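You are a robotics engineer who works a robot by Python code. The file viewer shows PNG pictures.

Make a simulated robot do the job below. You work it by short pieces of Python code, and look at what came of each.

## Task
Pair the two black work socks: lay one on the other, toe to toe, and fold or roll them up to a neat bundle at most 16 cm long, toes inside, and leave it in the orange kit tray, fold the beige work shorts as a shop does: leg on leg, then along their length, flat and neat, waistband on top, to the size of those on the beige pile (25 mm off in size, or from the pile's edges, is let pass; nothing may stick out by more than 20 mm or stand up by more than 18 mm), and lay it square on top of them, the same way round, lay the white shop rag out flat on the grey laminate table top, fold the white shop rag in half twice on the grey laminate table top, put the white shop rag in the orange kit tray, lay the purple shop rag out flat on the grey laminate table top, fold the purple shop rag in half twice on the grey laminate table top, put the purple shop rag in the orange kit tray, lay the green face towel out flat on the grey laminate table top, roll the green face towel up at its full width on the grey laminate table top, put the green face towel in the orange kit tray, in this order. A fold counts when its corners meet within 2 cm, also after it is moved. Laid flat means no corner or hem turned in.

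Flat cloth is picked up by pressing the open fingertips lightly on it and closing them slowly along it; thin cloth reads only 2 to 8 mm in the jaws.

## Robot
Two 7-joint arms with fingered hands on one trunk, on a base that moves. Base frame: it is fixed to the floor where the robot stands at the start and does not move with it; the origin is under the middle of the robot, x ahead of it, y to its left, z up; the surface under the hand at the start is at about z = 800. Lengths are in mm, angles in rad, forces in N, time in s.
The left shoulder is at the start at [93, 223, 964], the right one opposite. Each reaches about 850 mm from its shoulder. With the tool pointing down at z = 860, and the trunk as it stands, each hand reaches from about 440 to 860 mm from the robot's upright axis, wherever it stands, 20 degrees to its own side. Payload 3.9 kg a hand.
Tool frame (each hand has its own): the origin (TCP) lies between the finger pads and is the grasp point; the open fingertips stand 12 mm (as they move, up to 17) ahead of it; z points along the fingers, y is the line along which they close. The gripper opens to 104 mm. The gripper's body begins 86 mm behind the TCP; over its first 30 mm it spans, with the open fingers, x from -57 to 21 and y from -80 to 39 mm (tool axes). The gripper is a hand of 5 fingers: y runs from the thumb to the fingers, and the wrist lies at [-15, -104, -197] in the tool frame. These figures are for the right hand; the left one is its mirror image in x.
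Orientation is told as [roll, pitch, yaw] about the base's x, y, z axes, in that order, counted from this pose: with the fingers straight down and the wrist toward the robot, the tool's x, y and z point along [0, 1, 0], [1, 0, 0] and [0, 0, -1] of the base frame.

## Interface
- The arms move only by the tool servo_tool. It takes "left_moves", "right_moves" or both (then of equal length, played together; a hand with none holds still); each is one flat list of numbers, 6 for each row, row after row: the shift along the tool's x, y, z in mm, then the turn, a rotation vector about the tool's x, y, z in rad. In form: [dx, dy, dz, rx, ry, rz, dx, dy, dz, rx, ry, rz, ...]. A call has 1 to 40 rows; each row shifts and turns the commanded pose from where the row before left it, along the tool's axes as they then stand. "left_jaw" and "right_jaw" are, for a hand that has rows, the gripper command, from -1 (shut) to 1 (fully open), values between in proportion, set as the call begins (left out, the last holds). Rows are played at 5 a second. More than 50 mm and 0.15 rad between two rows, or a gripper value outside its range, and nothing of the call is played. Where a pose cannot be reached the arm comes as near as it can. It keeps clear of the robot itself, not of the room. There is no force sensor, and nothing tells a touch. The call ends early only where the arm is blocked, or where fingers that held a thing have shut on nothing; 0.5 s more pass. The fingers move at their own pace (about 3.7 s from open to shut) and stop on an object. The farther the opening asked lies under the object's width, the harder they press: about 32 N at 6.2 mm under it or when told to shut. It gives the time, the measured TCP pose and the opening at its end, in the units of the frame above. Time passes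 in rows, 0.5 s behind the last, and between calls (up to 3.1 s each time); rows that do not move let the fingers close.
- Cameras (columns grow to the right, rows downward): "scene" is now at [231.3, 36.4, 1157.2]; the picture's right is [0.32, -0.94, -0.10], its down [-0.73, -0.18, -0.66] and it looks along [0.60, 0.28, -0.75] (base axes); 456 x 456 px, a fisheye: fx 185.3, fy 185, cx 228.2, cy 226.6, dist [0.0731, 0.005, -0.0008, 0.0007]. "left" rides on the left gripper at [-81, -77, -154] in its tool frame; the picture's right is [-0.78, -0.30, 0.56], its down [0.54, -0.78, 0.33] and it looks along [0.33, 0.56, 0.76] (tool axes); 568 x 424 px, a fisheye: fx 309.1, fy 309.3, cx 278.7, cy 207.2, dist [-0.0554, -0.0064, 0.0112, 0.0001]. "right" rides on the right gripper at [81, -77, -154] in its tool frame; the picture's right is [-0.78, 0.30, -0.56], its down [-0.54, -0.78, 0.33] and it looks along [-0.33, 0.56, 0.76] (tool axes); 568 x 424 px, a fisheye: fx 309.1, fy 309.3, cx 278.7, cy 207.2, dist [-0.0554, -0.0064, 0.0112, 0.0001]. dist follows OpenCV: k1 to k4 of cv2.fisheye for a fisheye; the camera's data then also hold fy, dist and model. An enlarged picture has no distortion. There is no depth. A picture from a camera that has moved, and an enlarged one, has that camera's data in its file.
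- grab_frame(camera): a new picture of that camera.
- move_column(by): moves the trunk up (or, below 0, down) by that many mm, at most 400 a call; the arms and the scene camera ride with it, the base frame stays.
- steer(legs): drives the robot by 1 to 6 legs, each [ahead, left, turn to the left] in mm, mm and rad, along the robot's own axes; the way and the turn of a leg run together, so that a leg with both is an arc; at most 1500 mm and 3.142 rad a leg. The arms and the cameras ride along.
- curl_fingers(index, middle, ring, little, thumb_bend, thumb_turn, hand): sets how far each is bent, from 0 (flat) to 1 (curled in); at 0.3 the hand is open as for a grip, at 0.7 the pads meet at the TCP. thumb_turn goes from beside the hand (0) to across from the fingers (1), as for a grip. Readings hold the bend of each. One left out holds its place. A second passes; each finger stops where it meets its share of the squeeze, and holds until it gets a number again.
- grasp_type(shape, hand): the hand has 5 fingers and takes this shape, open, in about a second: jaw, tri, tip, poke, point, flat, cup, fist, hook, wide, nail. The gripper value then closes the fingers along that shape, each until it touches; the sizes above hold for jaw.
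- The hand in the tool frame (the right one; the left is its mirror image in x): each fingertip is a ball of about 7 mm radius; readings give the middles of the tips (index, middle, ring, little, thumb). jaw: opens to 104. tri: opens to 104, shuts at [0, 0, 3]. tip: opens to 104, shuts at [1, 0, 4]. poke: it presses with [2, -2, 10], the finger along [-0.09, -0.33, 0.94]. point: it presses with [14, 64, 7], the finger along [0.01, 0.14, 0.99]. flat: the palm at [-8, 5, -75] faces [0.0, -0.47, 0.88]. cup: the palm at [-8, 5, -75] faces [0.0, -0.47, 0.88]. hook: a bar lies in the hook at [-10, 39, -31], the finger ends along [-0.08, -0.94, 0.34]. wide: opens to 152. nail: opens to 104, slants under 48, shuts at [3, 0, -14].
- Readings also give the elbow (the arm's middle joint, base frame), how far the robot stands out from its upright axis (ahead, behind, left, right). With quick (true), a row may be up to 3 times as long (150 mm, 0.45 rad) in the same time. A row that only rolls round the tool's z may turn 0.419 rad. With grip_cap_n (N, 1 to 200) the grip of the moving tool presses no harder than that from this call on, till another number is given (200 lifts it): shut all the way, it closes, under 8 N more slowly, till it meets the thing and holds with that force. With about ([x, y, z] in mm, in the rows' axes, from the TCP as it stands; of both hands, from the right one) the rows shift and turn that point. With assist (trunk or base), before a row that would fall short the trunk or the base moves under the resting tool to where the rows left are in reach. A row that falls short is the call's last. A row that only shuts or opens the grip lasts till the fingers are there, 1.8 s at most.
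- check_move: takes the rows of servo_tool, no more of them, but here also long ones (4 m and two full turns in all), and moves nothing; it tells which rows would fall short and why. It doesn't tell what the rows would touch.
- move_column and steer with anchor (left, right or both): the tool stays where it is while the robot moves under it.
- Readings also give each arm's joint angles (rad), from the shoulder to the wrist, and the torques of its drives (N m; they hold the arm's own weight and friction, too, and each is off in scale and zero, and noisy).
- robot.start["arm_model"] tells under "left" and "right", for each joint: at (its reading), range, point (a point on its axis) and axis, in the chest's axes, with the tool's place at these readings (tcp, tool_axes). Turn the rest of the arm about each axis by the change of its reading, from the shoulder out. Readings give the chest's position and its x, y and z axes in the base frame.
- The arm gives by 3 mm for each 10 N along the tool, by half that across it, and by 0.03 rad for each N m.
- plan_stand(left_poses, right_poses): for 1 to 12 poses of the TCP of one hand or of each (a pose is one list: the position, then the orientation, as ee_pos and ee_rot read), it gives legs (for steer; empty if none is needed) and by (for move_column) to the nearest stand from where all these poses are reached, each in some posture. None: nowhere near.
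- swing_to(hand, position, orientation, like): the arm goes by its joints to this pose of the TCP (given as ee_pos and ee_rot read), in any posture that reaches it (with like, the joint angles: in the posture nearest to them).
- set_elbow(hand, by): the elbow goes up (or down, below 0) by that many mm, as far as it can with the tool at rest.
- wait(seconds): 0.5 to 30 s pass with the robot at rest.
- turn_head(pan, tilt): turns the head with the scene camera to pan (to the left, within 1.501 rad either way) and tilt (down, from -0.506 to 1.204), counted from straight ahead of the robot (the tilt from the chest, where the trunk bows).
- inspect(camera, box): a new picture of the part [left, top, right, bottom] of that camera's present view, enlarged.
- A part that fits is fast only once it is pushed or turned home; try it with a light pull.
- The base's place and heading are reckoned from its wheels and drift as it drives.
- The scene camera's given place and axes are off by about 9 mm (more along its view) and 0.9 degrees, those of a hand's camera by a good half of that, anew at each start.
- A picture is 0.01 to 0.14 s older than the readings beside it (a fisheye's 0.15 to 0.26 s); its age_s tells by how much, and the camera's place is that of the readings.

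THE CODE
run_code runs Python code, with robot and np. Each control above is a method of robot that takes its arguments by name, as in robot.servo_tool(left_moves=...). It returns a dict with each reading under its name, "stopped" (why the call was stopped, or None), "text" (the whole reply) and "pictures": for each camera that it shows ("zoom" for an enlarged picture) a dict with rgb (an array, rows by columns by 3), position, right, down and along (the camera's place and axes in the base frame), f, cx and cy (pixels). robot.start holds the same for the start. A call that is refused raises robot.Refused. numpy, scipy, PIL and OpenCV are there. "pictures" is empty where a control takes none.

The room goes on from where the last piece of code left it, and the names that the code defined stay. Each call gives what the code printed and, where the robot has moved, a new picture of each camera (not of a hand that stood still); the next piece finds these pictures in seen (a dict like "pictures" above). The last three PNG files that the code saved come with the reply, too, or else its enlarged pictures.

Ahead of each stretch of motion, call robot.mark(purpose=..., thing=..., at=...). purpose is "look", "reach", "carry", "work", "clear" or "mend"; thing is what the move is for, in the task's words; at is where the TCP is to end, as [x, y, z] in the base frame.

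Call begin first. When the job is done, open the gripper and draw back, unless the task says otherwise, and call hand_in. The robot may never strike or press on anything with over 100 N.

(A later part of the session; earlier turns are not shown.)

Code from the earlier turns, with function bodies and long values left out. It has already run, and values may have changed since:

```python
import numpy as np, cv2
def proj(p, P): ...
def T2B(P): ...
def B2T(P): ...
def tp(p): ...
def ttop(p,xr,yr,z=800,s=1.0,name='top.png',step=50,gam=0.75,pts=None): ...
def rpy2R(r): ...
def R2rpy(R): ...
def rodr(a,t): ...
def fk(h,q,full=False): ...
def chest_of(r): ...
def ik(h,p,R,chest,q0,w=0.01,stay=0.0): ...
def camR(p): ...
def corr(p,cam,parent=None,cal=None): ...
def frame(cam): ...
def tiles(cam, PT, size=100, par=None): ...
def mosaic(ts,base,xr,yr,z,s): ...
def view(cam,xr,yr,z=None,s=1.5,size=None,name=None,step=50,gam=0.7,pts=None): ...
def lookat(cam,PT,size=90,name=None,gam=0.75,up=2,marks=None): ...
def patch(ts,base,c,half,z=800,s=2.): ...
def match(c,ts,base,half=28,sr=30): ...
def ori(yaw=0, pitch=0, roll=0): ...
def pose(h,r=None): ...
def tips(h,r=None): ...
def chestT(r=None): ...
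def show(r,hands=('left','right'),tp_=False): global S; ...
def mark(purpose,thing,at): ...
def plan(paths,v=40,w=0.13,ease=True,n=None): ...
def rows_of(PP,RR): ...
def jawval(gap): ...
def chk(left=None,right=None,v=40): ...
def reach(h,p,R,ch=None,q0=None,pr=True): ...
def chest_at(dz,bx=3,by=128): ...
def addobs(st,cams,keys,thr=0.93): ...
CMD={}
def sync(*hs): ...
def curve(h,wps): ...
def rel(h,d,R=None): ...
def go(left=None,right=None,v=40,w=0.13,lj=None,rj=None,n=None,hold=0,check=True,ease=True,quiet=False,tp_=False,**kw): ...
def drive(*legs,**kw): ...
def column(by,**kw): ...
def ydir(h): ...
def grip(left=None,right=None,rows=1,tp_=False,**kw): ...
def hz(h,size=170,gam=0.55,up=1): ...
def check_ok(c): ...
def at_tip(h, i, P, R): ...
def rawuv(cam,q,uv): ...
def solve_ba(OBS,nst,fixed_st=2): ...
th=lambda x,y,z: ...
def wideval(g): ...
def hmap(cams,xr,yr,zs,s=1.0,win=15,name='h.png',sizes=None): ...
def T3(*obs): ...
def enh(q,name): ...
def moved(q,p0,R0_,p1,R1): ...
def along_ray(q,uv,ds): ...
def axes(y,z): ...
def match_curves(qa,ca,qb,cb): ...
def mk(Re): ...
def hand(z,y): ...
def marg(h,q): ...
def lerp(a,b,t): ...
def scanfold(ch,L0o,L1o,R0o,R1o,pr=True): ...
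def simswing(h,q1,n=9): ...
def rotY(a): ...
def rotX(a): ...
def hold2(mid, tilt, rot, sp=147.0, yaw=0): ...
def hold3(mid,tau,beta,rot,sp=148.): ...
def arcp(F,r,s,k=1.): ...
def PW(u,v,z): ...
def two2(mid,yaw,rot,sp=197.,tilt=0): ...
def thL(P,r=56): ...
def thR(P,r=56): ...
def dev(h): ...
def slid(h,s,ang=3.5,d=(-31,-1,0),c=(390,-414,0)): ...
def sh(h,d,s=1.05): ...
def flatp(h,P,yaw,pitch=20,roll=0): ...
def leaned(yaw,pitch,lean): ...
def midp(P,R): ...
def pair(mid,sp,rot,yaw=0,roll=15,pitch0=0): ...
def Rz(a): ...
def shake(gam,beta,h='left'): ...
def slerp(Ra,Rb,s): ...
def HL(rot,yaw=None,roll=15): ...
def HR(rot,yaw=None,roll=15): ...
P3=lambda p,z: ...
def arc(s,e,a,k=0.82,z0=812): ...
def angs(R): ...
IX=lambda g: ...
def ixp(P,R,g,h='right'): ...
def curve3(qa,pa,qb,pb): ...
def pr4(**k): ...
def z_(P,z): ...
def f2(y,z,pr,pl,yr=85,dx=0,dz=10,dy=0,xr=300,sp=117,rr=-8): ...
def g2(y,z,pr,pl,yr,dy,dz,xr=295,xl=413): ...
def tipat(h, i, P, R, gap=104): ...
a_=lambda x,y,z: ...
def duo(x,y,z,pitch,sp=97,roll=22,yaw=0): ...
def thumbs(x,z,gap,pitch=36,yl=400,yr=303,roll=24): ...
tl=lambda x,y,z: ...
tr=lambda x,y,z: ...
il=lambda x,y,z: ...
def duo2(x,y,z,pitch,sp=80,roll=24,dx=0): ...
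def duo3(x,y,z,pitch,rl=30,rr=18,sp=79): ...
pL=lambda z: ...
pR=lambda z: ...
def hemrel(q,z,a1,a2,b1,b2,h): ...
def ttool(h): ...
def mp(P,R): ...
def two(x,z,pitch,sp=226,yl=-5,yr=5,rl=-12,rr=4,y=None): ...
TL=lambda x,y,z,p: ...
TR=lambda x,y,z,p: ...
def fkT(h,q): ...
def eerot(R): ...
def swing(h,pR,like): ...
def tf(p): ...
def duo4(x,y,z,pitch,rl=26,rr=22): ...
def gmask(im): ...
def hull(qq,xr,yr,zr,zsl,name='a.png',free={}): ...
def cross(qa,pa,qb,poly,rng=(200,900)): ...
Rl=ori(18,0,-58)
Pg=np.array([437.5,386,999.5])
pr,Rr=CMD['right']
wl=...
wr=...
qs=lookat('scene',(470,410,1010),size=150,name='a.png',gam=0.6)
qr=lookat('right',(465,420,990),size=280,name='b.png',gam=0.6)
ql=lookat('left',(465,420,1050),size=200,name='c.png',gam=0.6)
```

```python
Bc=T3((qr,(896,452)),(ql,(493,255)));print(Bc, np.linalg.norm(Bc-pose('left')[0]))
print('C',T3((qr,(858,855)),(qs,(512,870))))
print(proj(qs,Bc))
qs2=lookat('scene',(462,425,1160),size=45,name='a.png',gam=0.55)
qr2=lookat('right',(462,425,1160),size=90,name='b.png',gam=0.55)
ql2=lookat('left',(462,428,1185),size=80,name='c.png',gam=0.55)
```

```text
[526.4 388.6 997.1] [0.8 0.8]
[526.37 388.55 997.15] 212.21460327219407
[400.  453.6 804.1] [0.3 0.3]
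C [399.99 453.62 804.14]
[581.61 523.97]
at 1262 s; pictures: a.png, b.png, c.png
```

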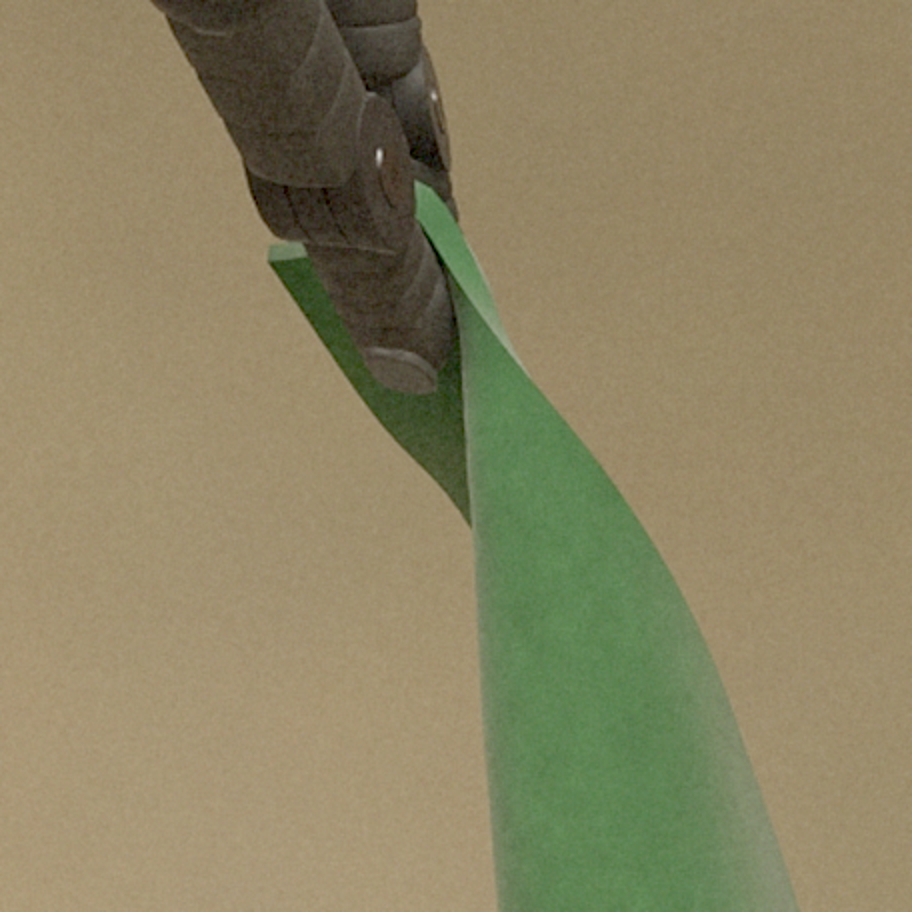

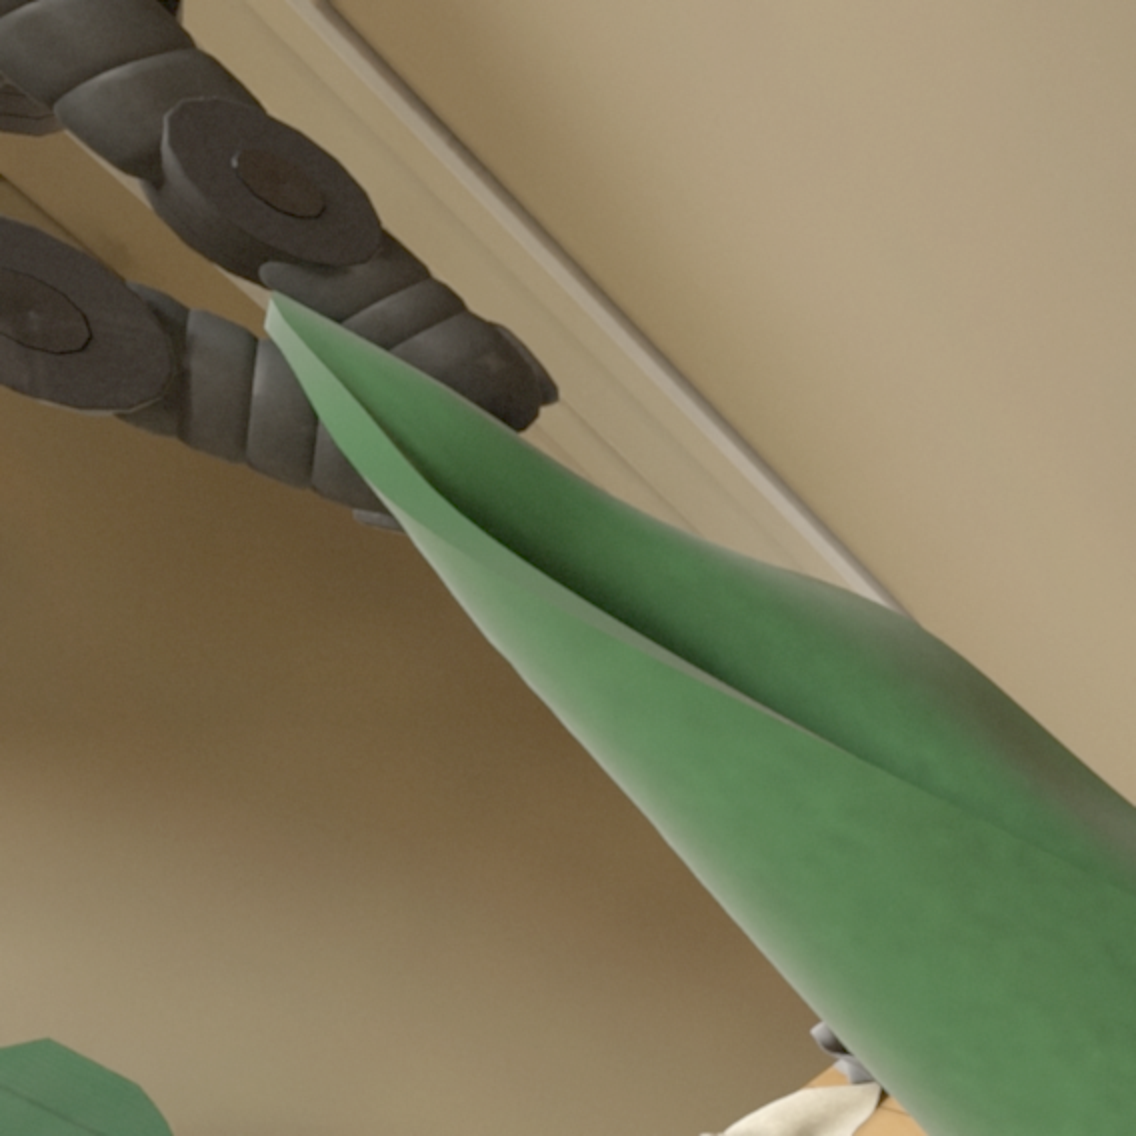

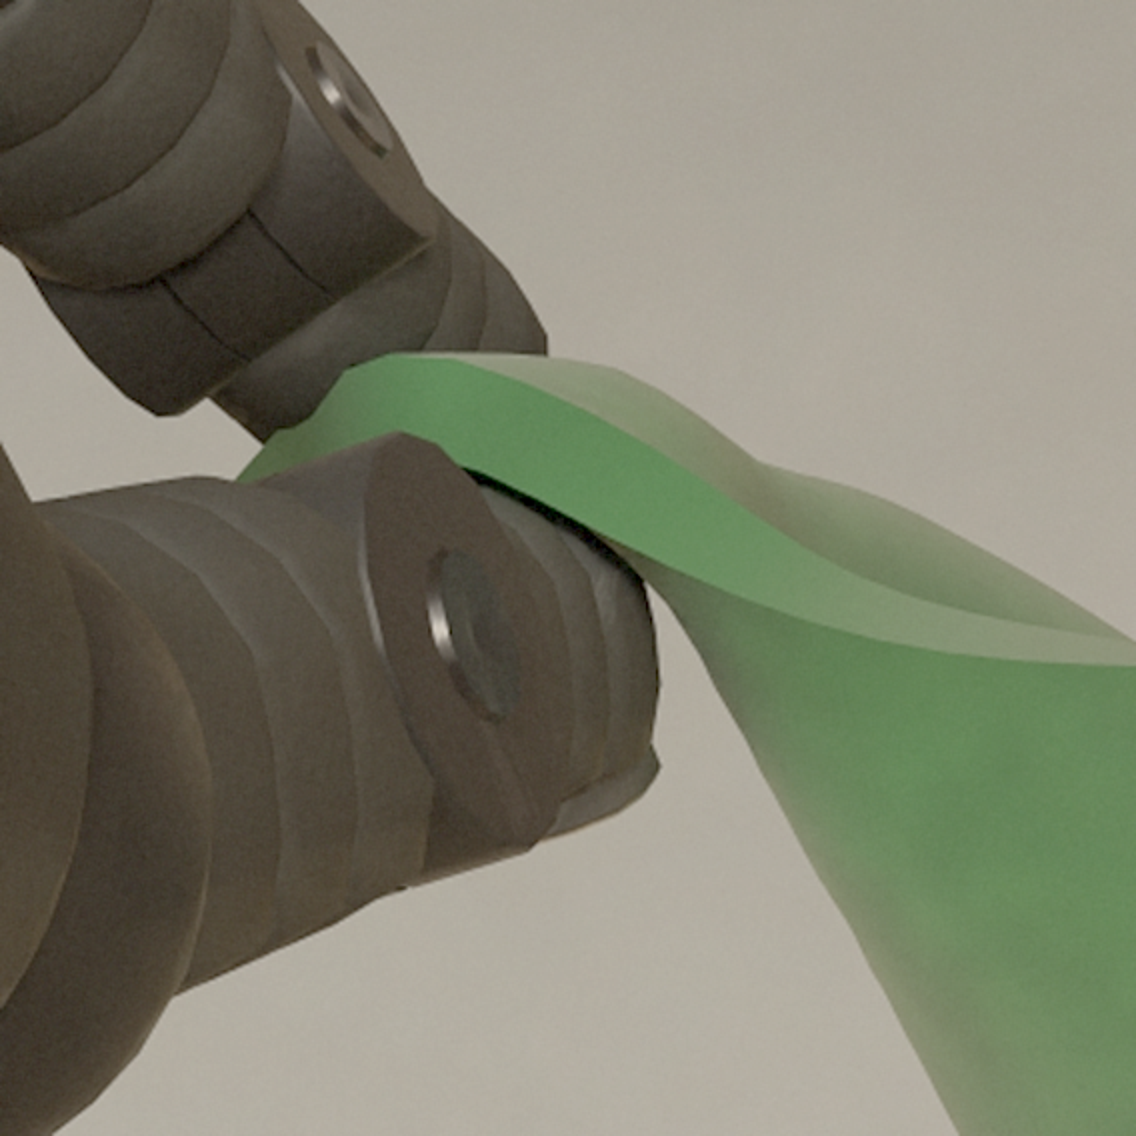

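```python
for yaw,p,r in ((-65,12,-10),(-65,20,0),(-65,10,10),(-65,0,10)):
    wl=[(np.array([430,440,1212.]),ori(yaw,p,r))]
    print(yaw,p,r,chk(left=wl)['text'][:200].replace('\n',' '))
    reach('left',*wl[0],chestT(),q0=angs('left') if callable(angs) else None)
```

```text
-65 12 -10 every row is in reach left fingertips at the last pose, as now bent (base frame): [[256.0, 554.0, 1209.0], [256.0, 583.0, 1267.0], [266.0, 598.0, 1271.0], [274.0, 608.0, 1272.0], [247.0, 565.0, 1207.0
Traceback (most recent call last):
  File "code482", line 4, in <module>
    reach('left',*wl[0],chestT(),q0=angs('left') if callable(angs) else None)
                                    ~~~~^^^^^^^^
  File "code237", line 2, in angs
    e=Rot.from_matrix(R@np.array([[0,1,0],[1,0,0],[0,0,-1.]]).T).as_euler('ZYX',degrees=True); return np.round(np.array([e[0],-e[1],e[2]]),1)
                      ~^~~~~~~~~~~~~~~~~~~~~~~~~~~~~~~~~~~~~~~~
numpy._core._exceptions._UFuncNoLoopError: ufunc 'matmul' did not contain a loop with signature matching types (dtype('<U4'), dtype('float64')) -> None
at 1262 s; pictures: scene
```

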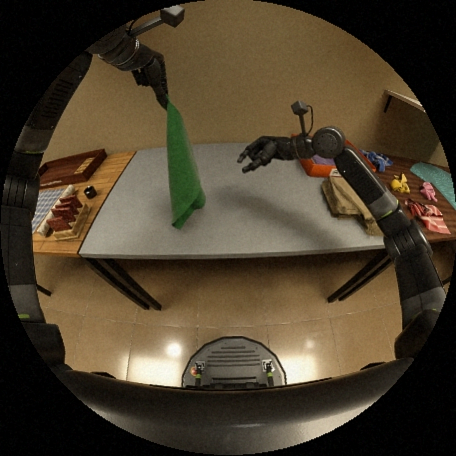

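```python
wl=[(np.array([445,436,1210.]),ori(-30,17,-6)),(np.array([430,440,1214.]),ori(-65,14,-6))]
print(chk(left=wl)['text'][:100])
mark('work','green face towel',wl[-1][0])
go(left=wl,n=11,hold=8)
qs=lookat('scene',(435,400,1010),size=150,name='a.png',gam=0.6)
qr=lookat('right',(435,390,1000),size=280,name='b.png',gam=0.6)
ql=lookat('left',(435,400,1050),size=200,name='c.png',gam=0.6)
```

```text
every row is in reach
left fingertips at the last pose, as now bent (base frame): [[257.0, 554.0, 12
t 1265.9 stopped None baseT [-122.  279.] 0.015
  left [ 429.3  440.  1214.1] ypr [-64.7  14.2  -6. ] gap 0.0 q [ 1.89  0.52 -0.74  1.06  1.79 -1.7  -0.36] el [ 204.  654. 1152.]
at 1266 s; pictures: scene, left, a.png, b.png, c.png
```

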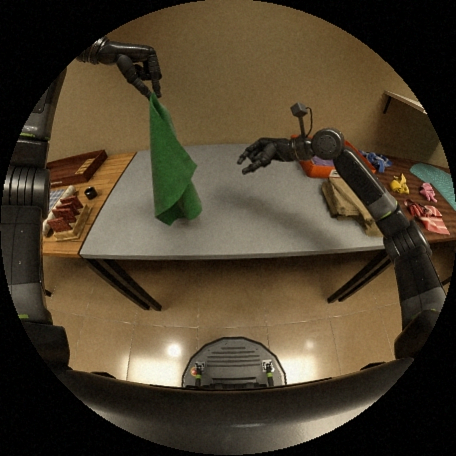

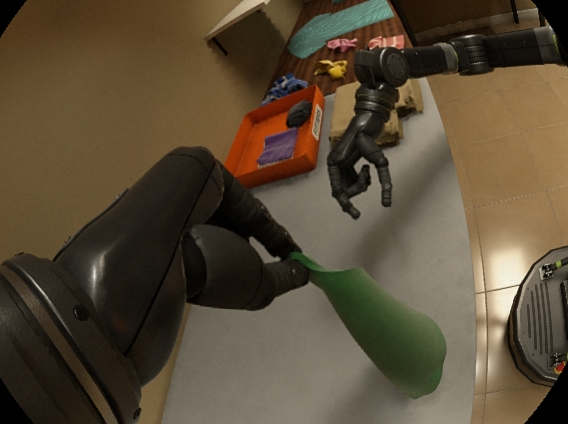

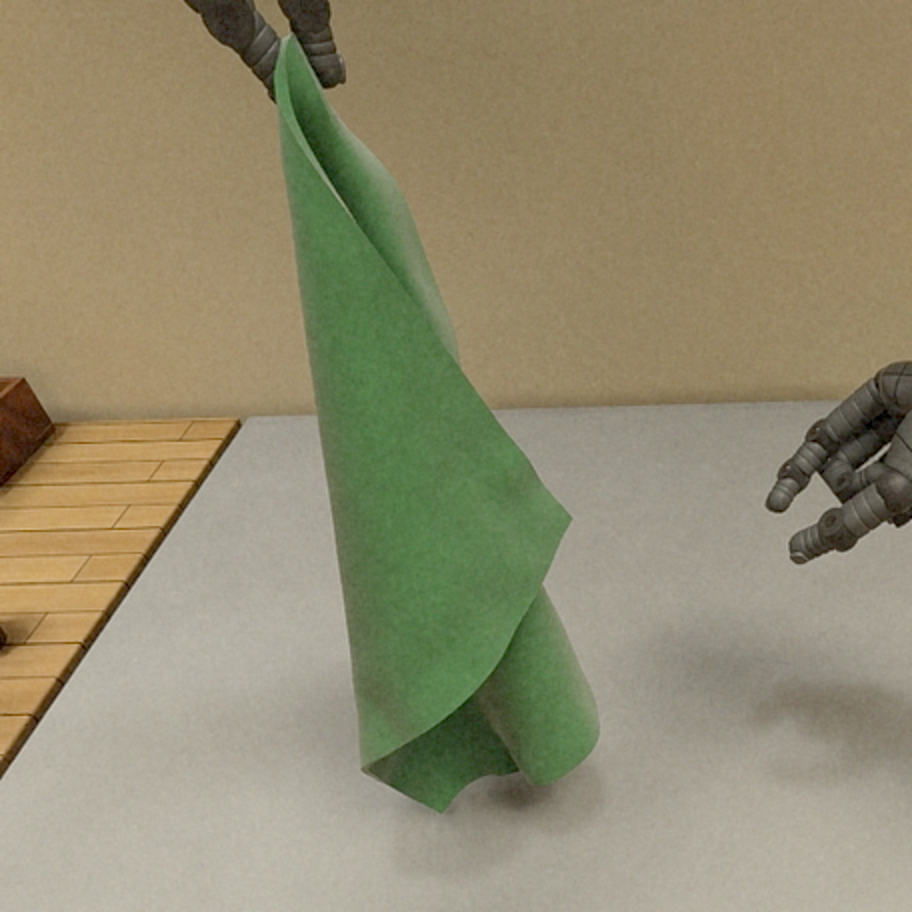

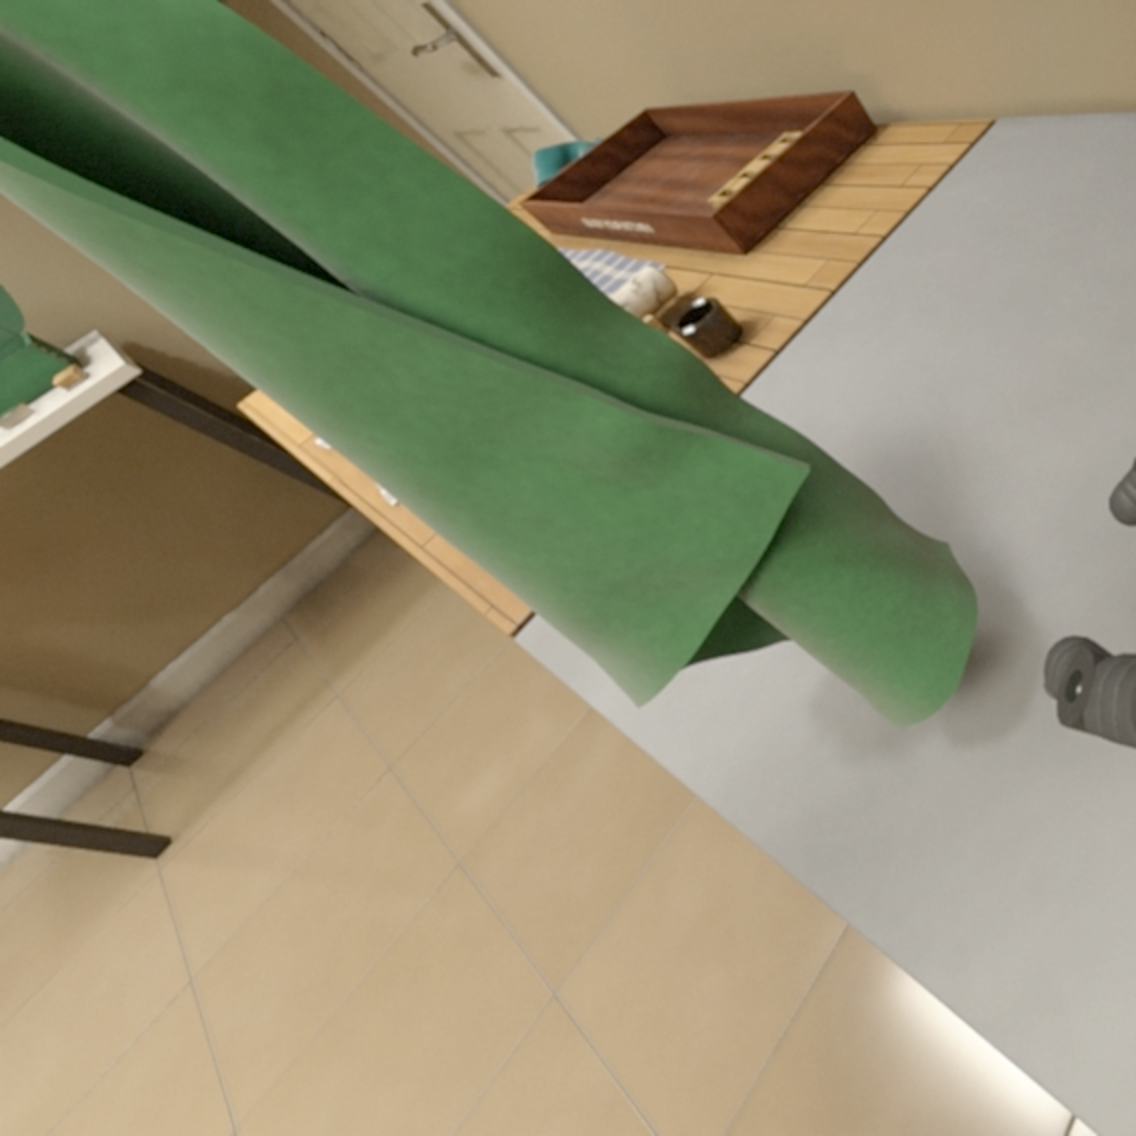

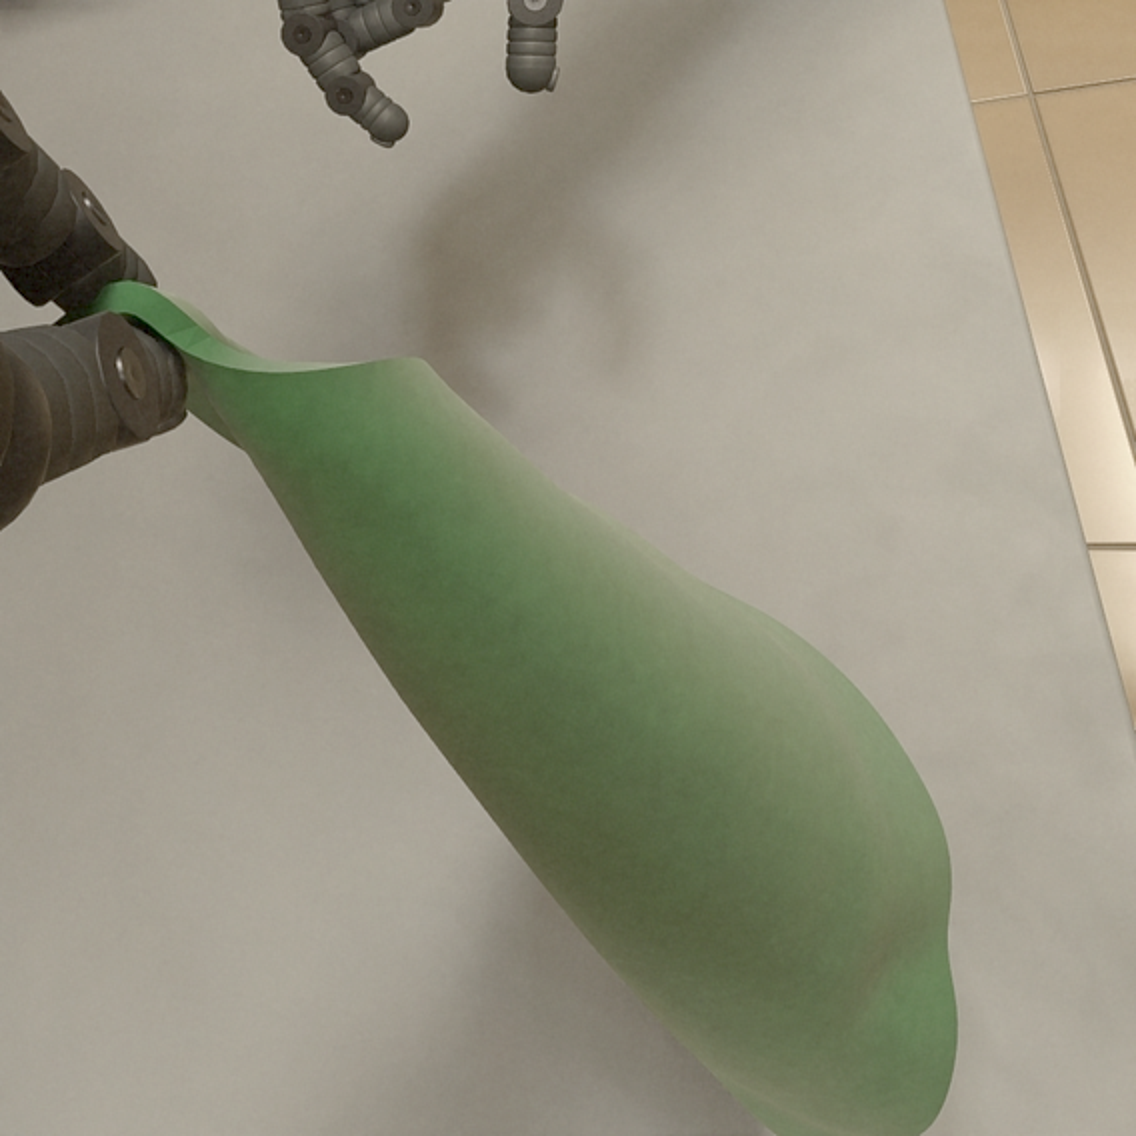

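```python
Bc=T3((qs,(572,517)),(qr,(808,467)))
h1=[(808,467),(730,440),(640,410),(500,355),(360,293)]
h2=[(808,467),(780,530),(740,595),(690,665),(640,705)]
for pa in [(548,490),(525,455),(490,410)]: print('AB',cross(qs,pa,qr,h1))
for pa in [(558,548),(542,585),(515,632)]: print('BC',cross(qs,pa,qr,h2))
qs_=lookat('scene',(435,400,1010),size=150,name='a.png',gam=0.6)
qr_=lookat('right',(435,390,1000),size=280,name='b.png',gam=0.6)
print(np.abs(qs_['rgb'].astype(float)-qs['rgb']).mean())
```

```text
[ 449.3  374.5 1015.4] [0.4 0.4]
AB (array([ 442.2,  383.2, 1035.1]), np.float64(0.5))
AB (array([ 433.4,  389.4, 1059. ]), np.float64(0.4))
AB (array([ 425.4,  399.7, 1085.3]), np.float64(0.4))
BC (array([ 435. ,  381.9, 1005.1]), np.float64(0.2))
BC (array([416.2, 389.9, 994.6]), np.float64(0.4))
BC (array([393.4, 403.7, 981.2]), np.float64(0.3))
2.771028906330153
at 1266 s; pictures: a.png, b.png
```

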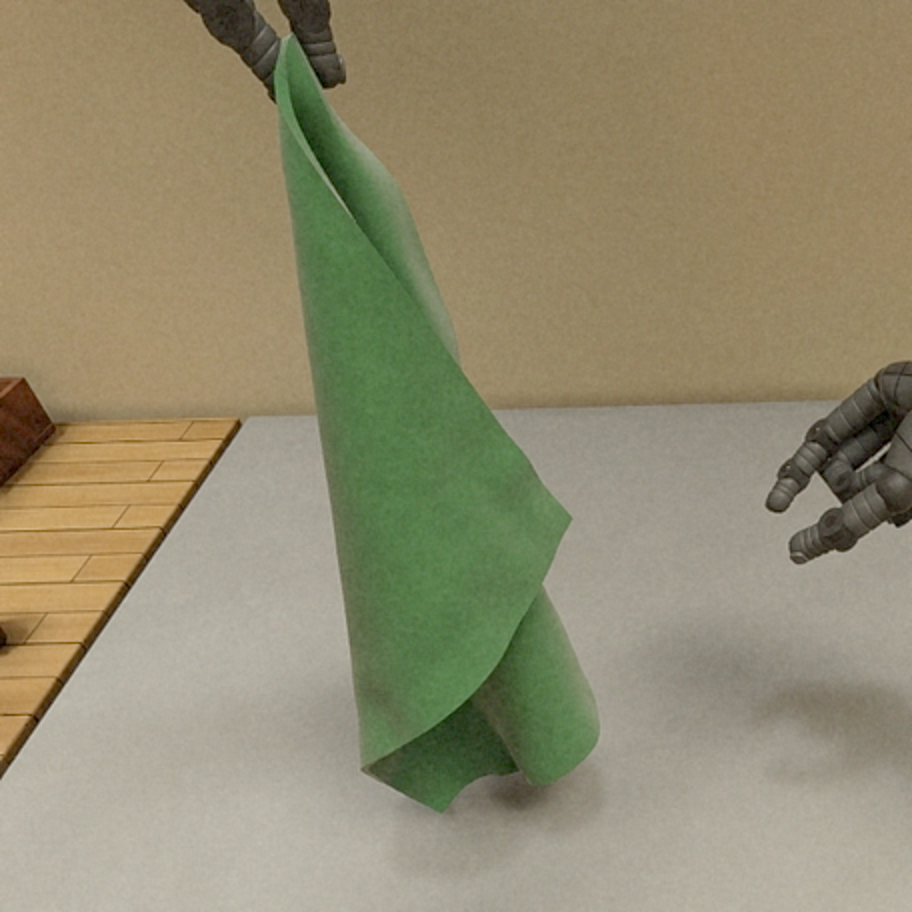

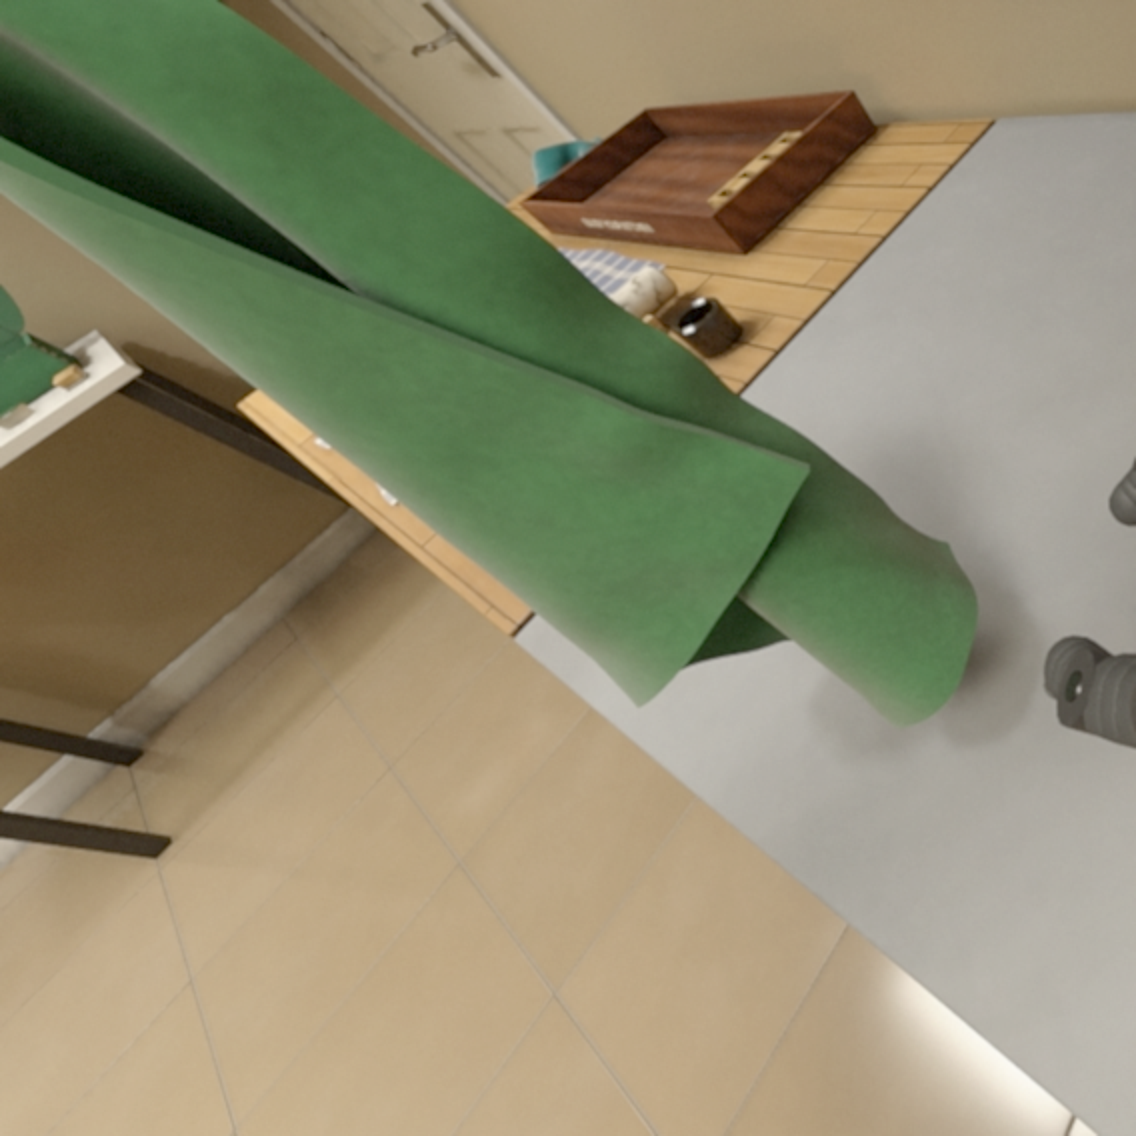

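```python
Rr=ori(42,-6,55); Pg=np.array([435.5,384.5,1019.5])-3.5*Rr[:,2]-2*Rr[:,1]
way=[(np.array([465,310,1035.]),ori(30,-4,55)),(Pg-36*Rr[:,2],Rr)]
print(Rr.round(2),chk(right=way+[(Pg,Rr)])['text'][:300])
```

```text
[[-0.32  0.74 -0.59]
 [ 0.48  0.67  0.57]
 [ 0.81 -0.1  -0.57]] every row is in reach
right fingertips at the last pose, as now bent (base frame): [[288.0, 530.0, 1017.0], [317.0, 485.0, 1042.0], [329.0, 474.0, 1034.0], [339.0, 467.0, 1029.0], [265.0, 486.0, 1023.0]]
at 1266 s; pictures: scene
```

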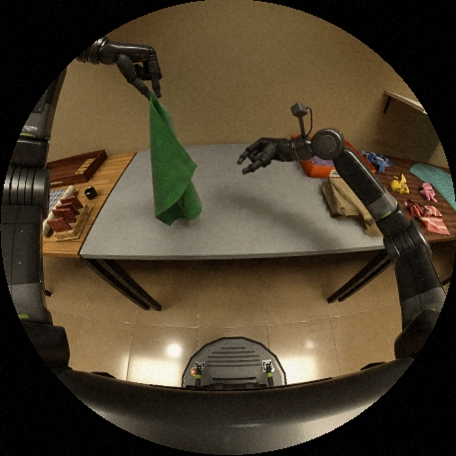

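```python
mark('reach','green face towel',Pg)
go(right=way,rj=jawval(22),hold=3)
qr=lookat('right',(442,380,1018),size=120,name='c.png',gam=0.55)
qs=lookat('scene',(442,380,1018),size=50,name='a.png',gam=0.55)
ql=lookat('left',(442,380,1018),size=90,name='b.png',gam=0.55)
print(tips('right')[[0,4]])
```

```text
t 1268.5 stopped None baseT [-122.  279.] 0.015
  right [ 457.5  360.8 1042.9] ypr [41.7 -6.  54.9] gap 22.2 q [ 1.55  0.14 -0.86  0.9   1.82 -1.36  0.34] el [ 254.   28. 1046.]
[[ 468.44  375.05 1037.8 ]
 [ 441.44  350.65 1042.68]]
at 1268 s; pictures: scene, right, c.png, a.png, b.png
```

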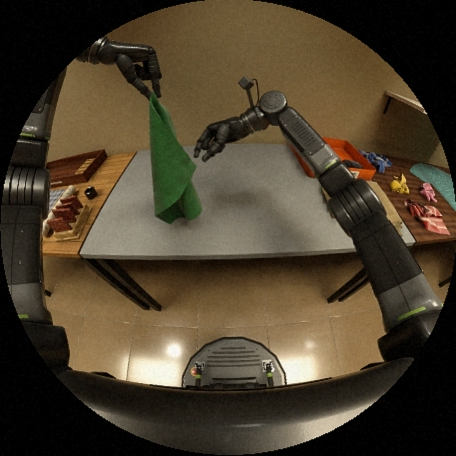

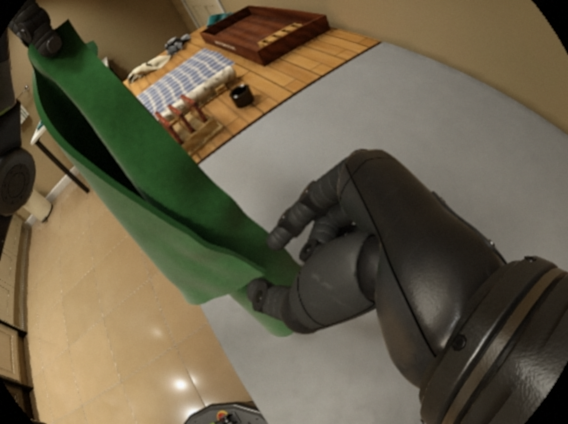

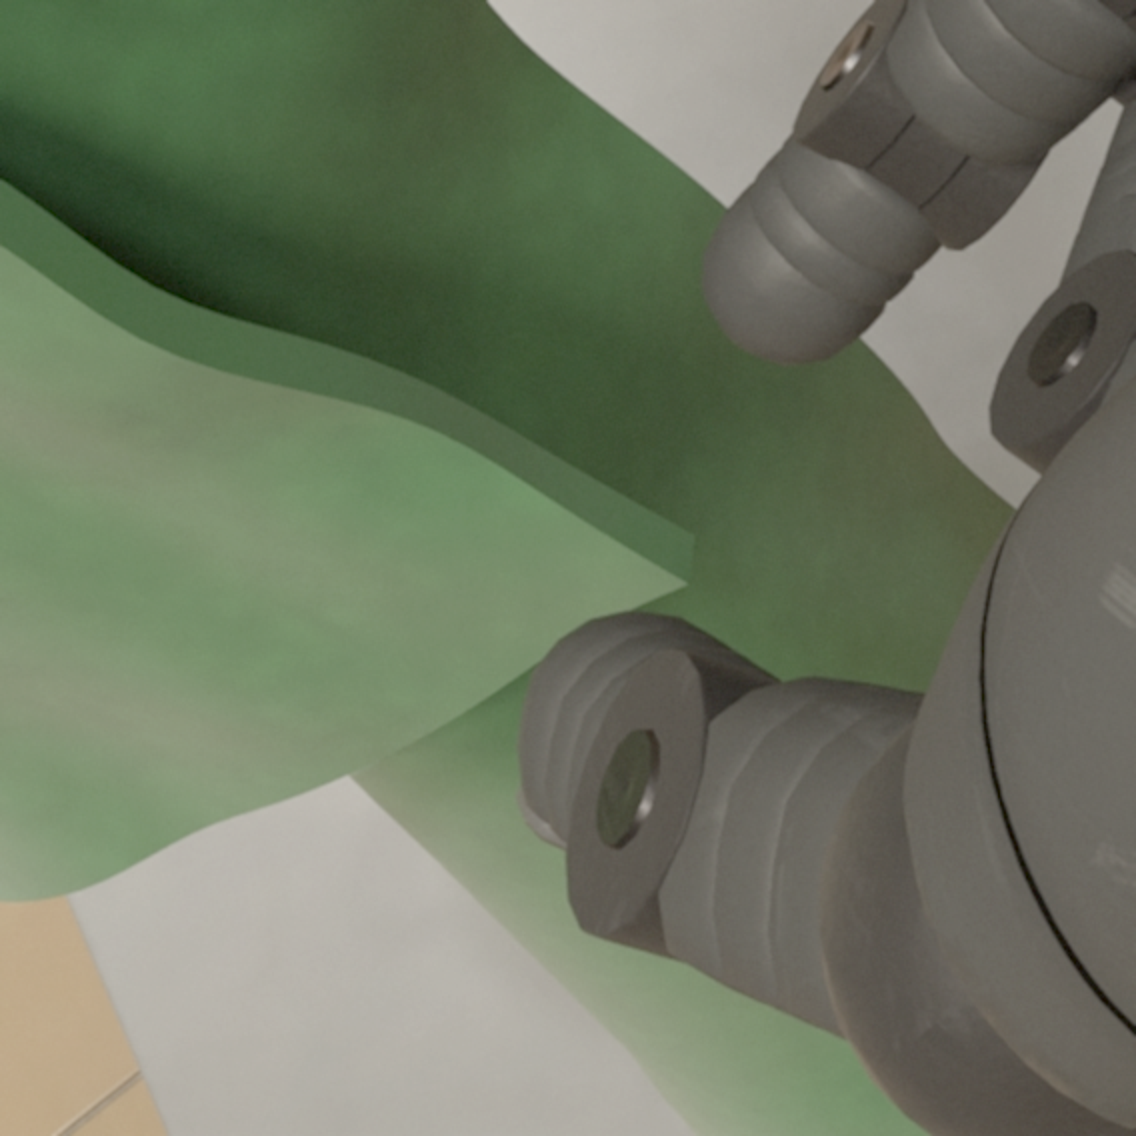

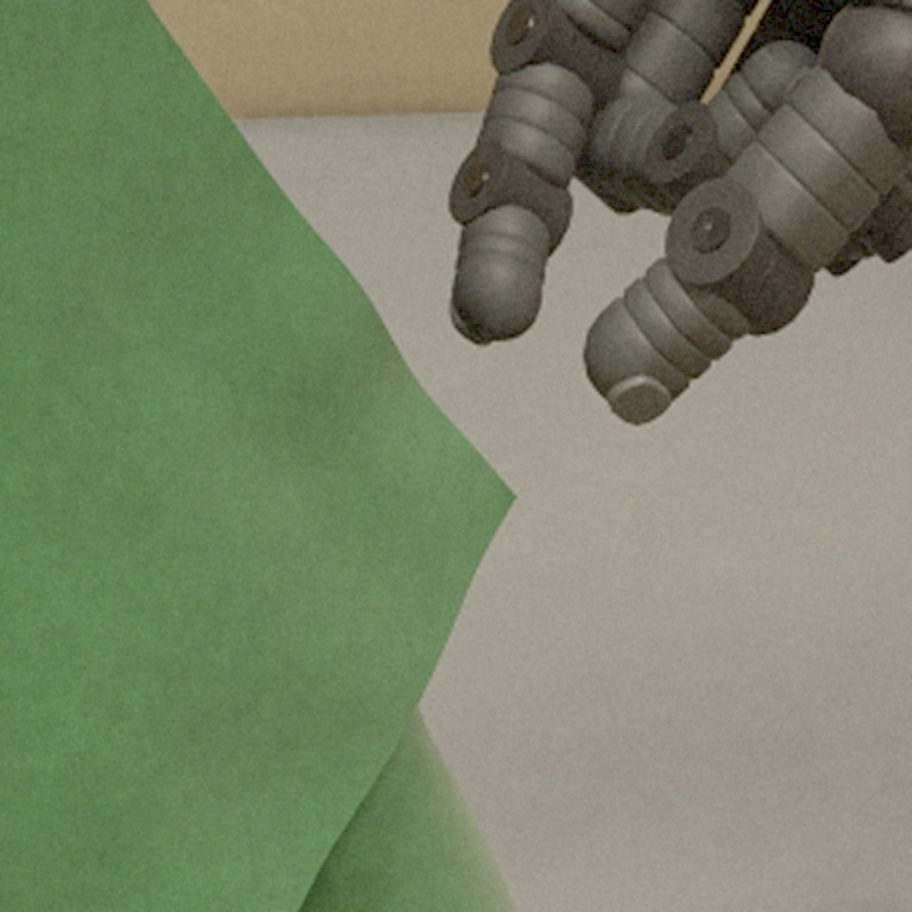

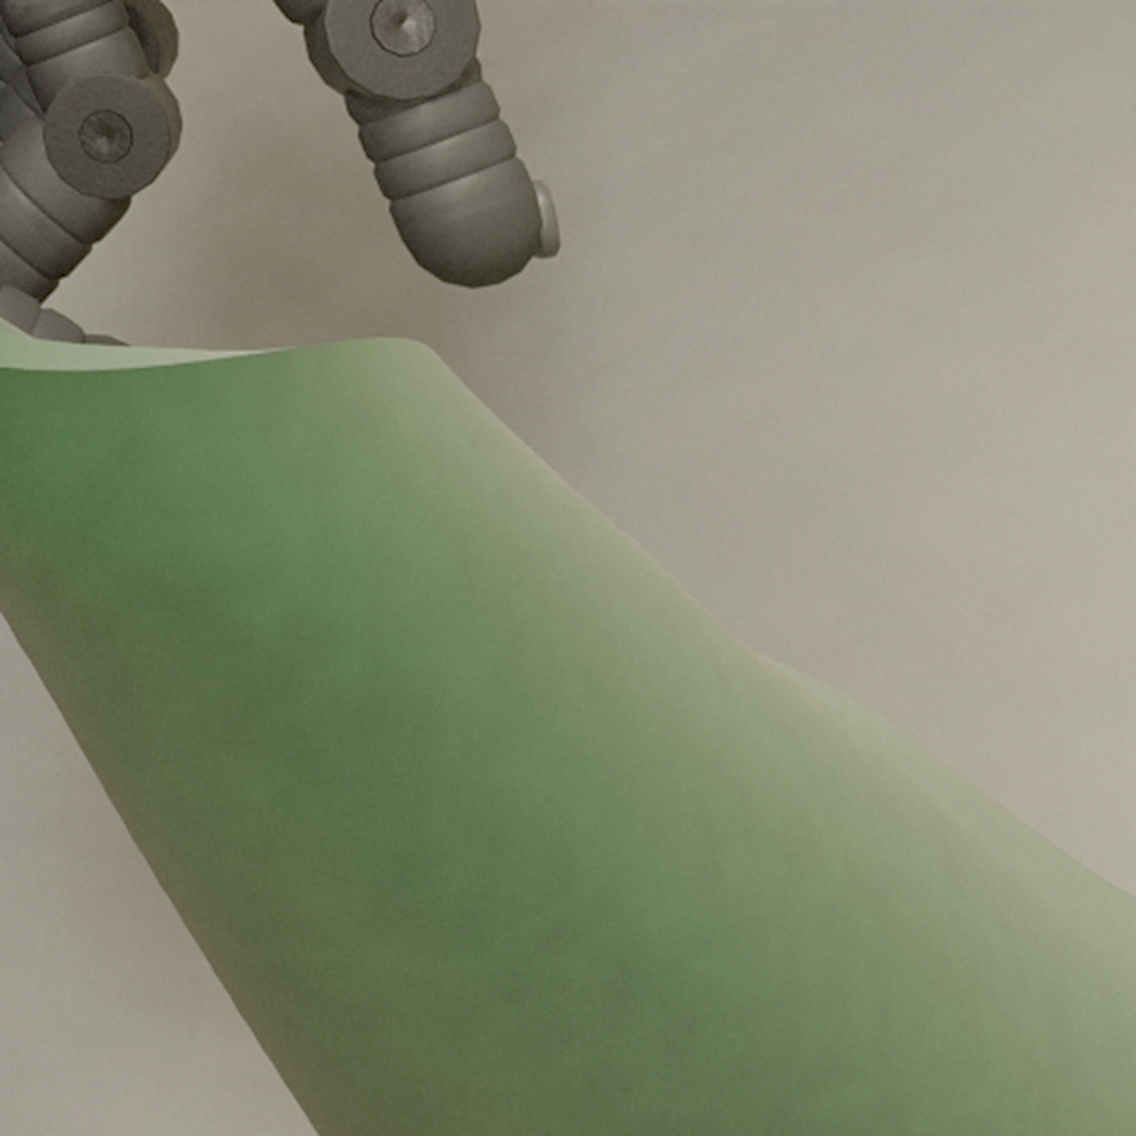

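```python
Bc=T3((qs,(516,496)),(qr,(688,584)))
Pg=Bc+np.array([-13.8,10,4.3])-3.0*Rr[:,2]-0.5*Rr[:,1]
print(Pg)
assert np.linalg.norm(Bc-np.array([449.3,374.5,1015.4]))<6
mark('reach','green face towel',Pg)
go(right=[(Pg,Rr)],n=5,hold=1,quiet=True)
go(right=[(Pg,Rr)],n=1,rj=-1,hold=8,grip_cap_n=12)
qr=lookat('right',(436,384,1019),size=120,name='c.png',gam=0.55)
qs=lookat('scene',(442,380,1018),size=50,name='a.png',gam=0.55)
```

```text
[ 446.1  374.8 1013.9] [0.7 0.7]
[ 433.68  382.73 1019.99]
t 1273.5 stopped None baseT [-122.  279.] 0.015
  right [ 433.8  382.5 1020.6] ypr [41.7 -6.  54.9] gap 0.0 q [ 1.49  0.17 -0.91  1.06  1.8  -1.27  0.43] el [ 251.   19. 1024.]
at 1273 s; pictures: scene, right, c.png, a.png
```

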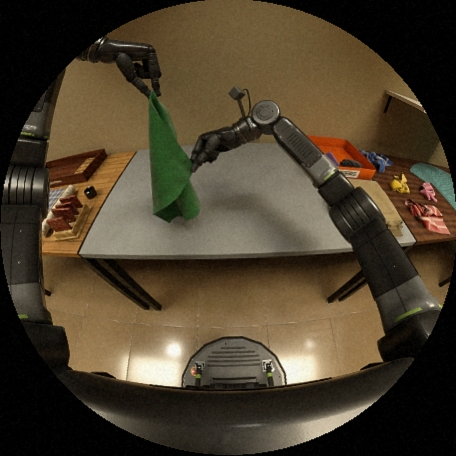

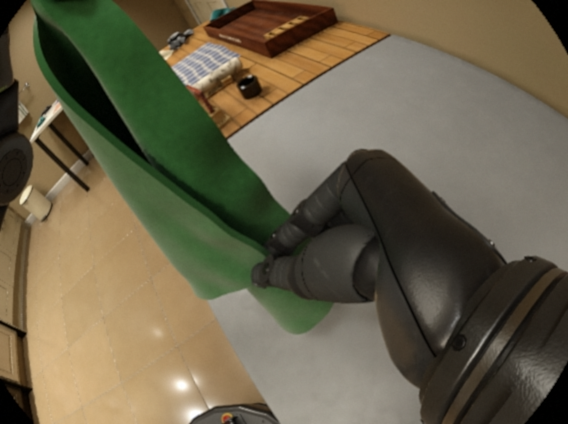

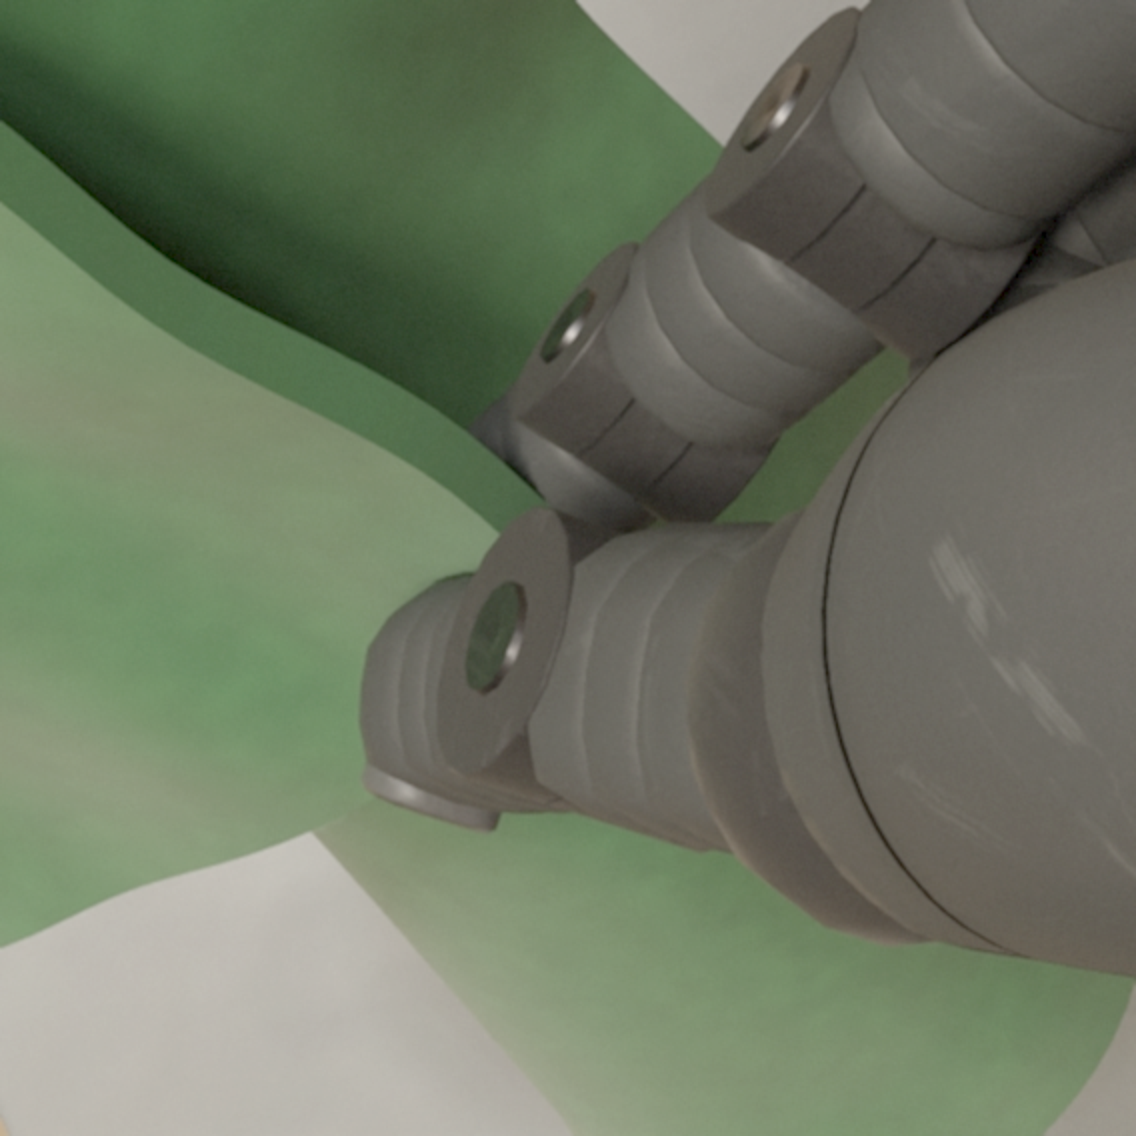

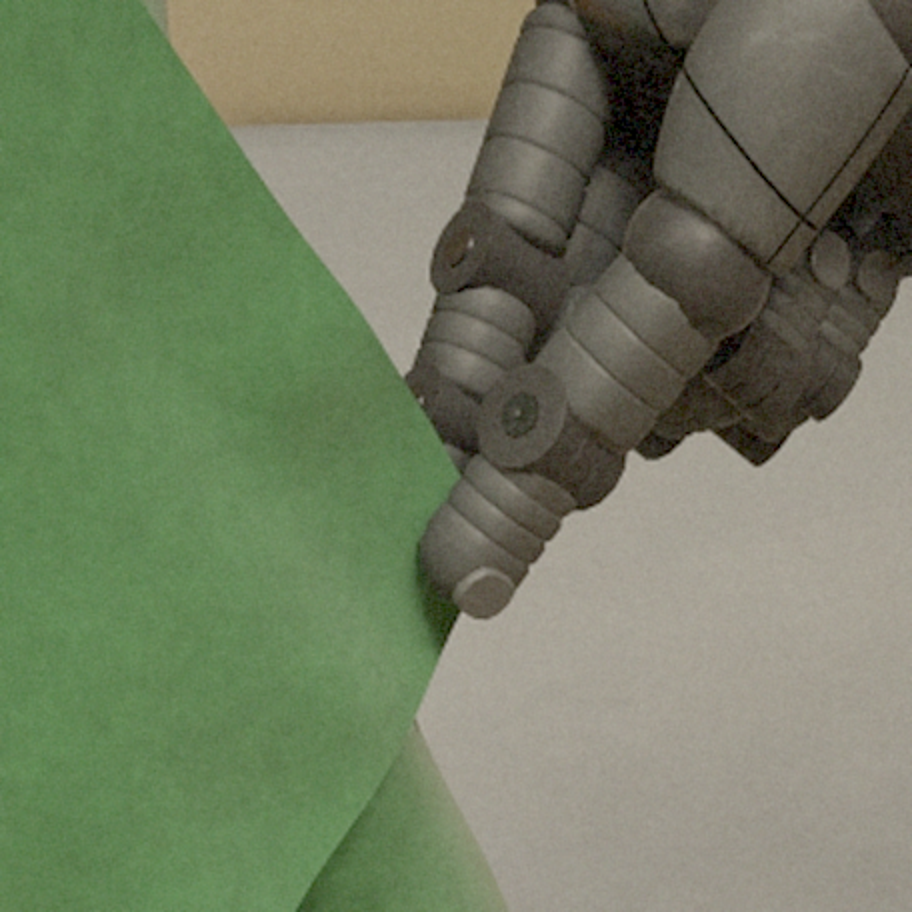

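```python
wl=[(np.array([415,432,1205.]),ori(-45,14,-8)),(np.array([390,418,1190.]),ori(-22,14,-9)),(np.array([365,405,1180.]),ori(-6,14,-9))]
wr=[(np.array([418,305,1052.]),ori(32,0,46)),(np.array([392,232,1115.]),ori(18,8,30)),(np.array([365,201,1180.]),ori(6,14,17))]
print([np.linalg.norm(a[0]-b[0]).round() for a,b in zip(wl,wr)],chk(left=wl,right=wr)['text'][:100])
mark('work','green face towel',wr[-1][0])
go(left=wl,right=wr,v=24,hold=6)
qs=lookat('scene',(370,303,1000),size=190,name='a.png',gam=0.6)
qr=lookat('right',(370,303,1050),size=300,name='b.png',gam=0.6)
ql=lookat('left',(370,303,1050),size=300,name='c.png',gam=0.6)
```

```text
[np.float64(199.0), np.float64(201.0), np.float64(204.0)] every row is in reach
left fingertips at the last pose, as now bent (base frame): [[211.0, 505.0, 11
t 1277.8 stopped None baseT [-122.  279.] 0.015
  left [ 364.8  405.4 1180.5] ypr [-6.  14.1 -9.1] gap 0.0 q [ 1.96  0.7  -0.96  1.91  1.29 -1.68  1.05] el [ 171.  702. 1158.]
  right [ 364.8  200.4 1179.2] ypr [ 5.9 14.  17.1] gap 0.0 q [ 1.94  0.66 -0.97  1.92  1.29 -1.61  1.19] el [ 191. -129. 1154.]
at 1280 s; pictures: scene, right, left, a.png, b.png, c.png
```

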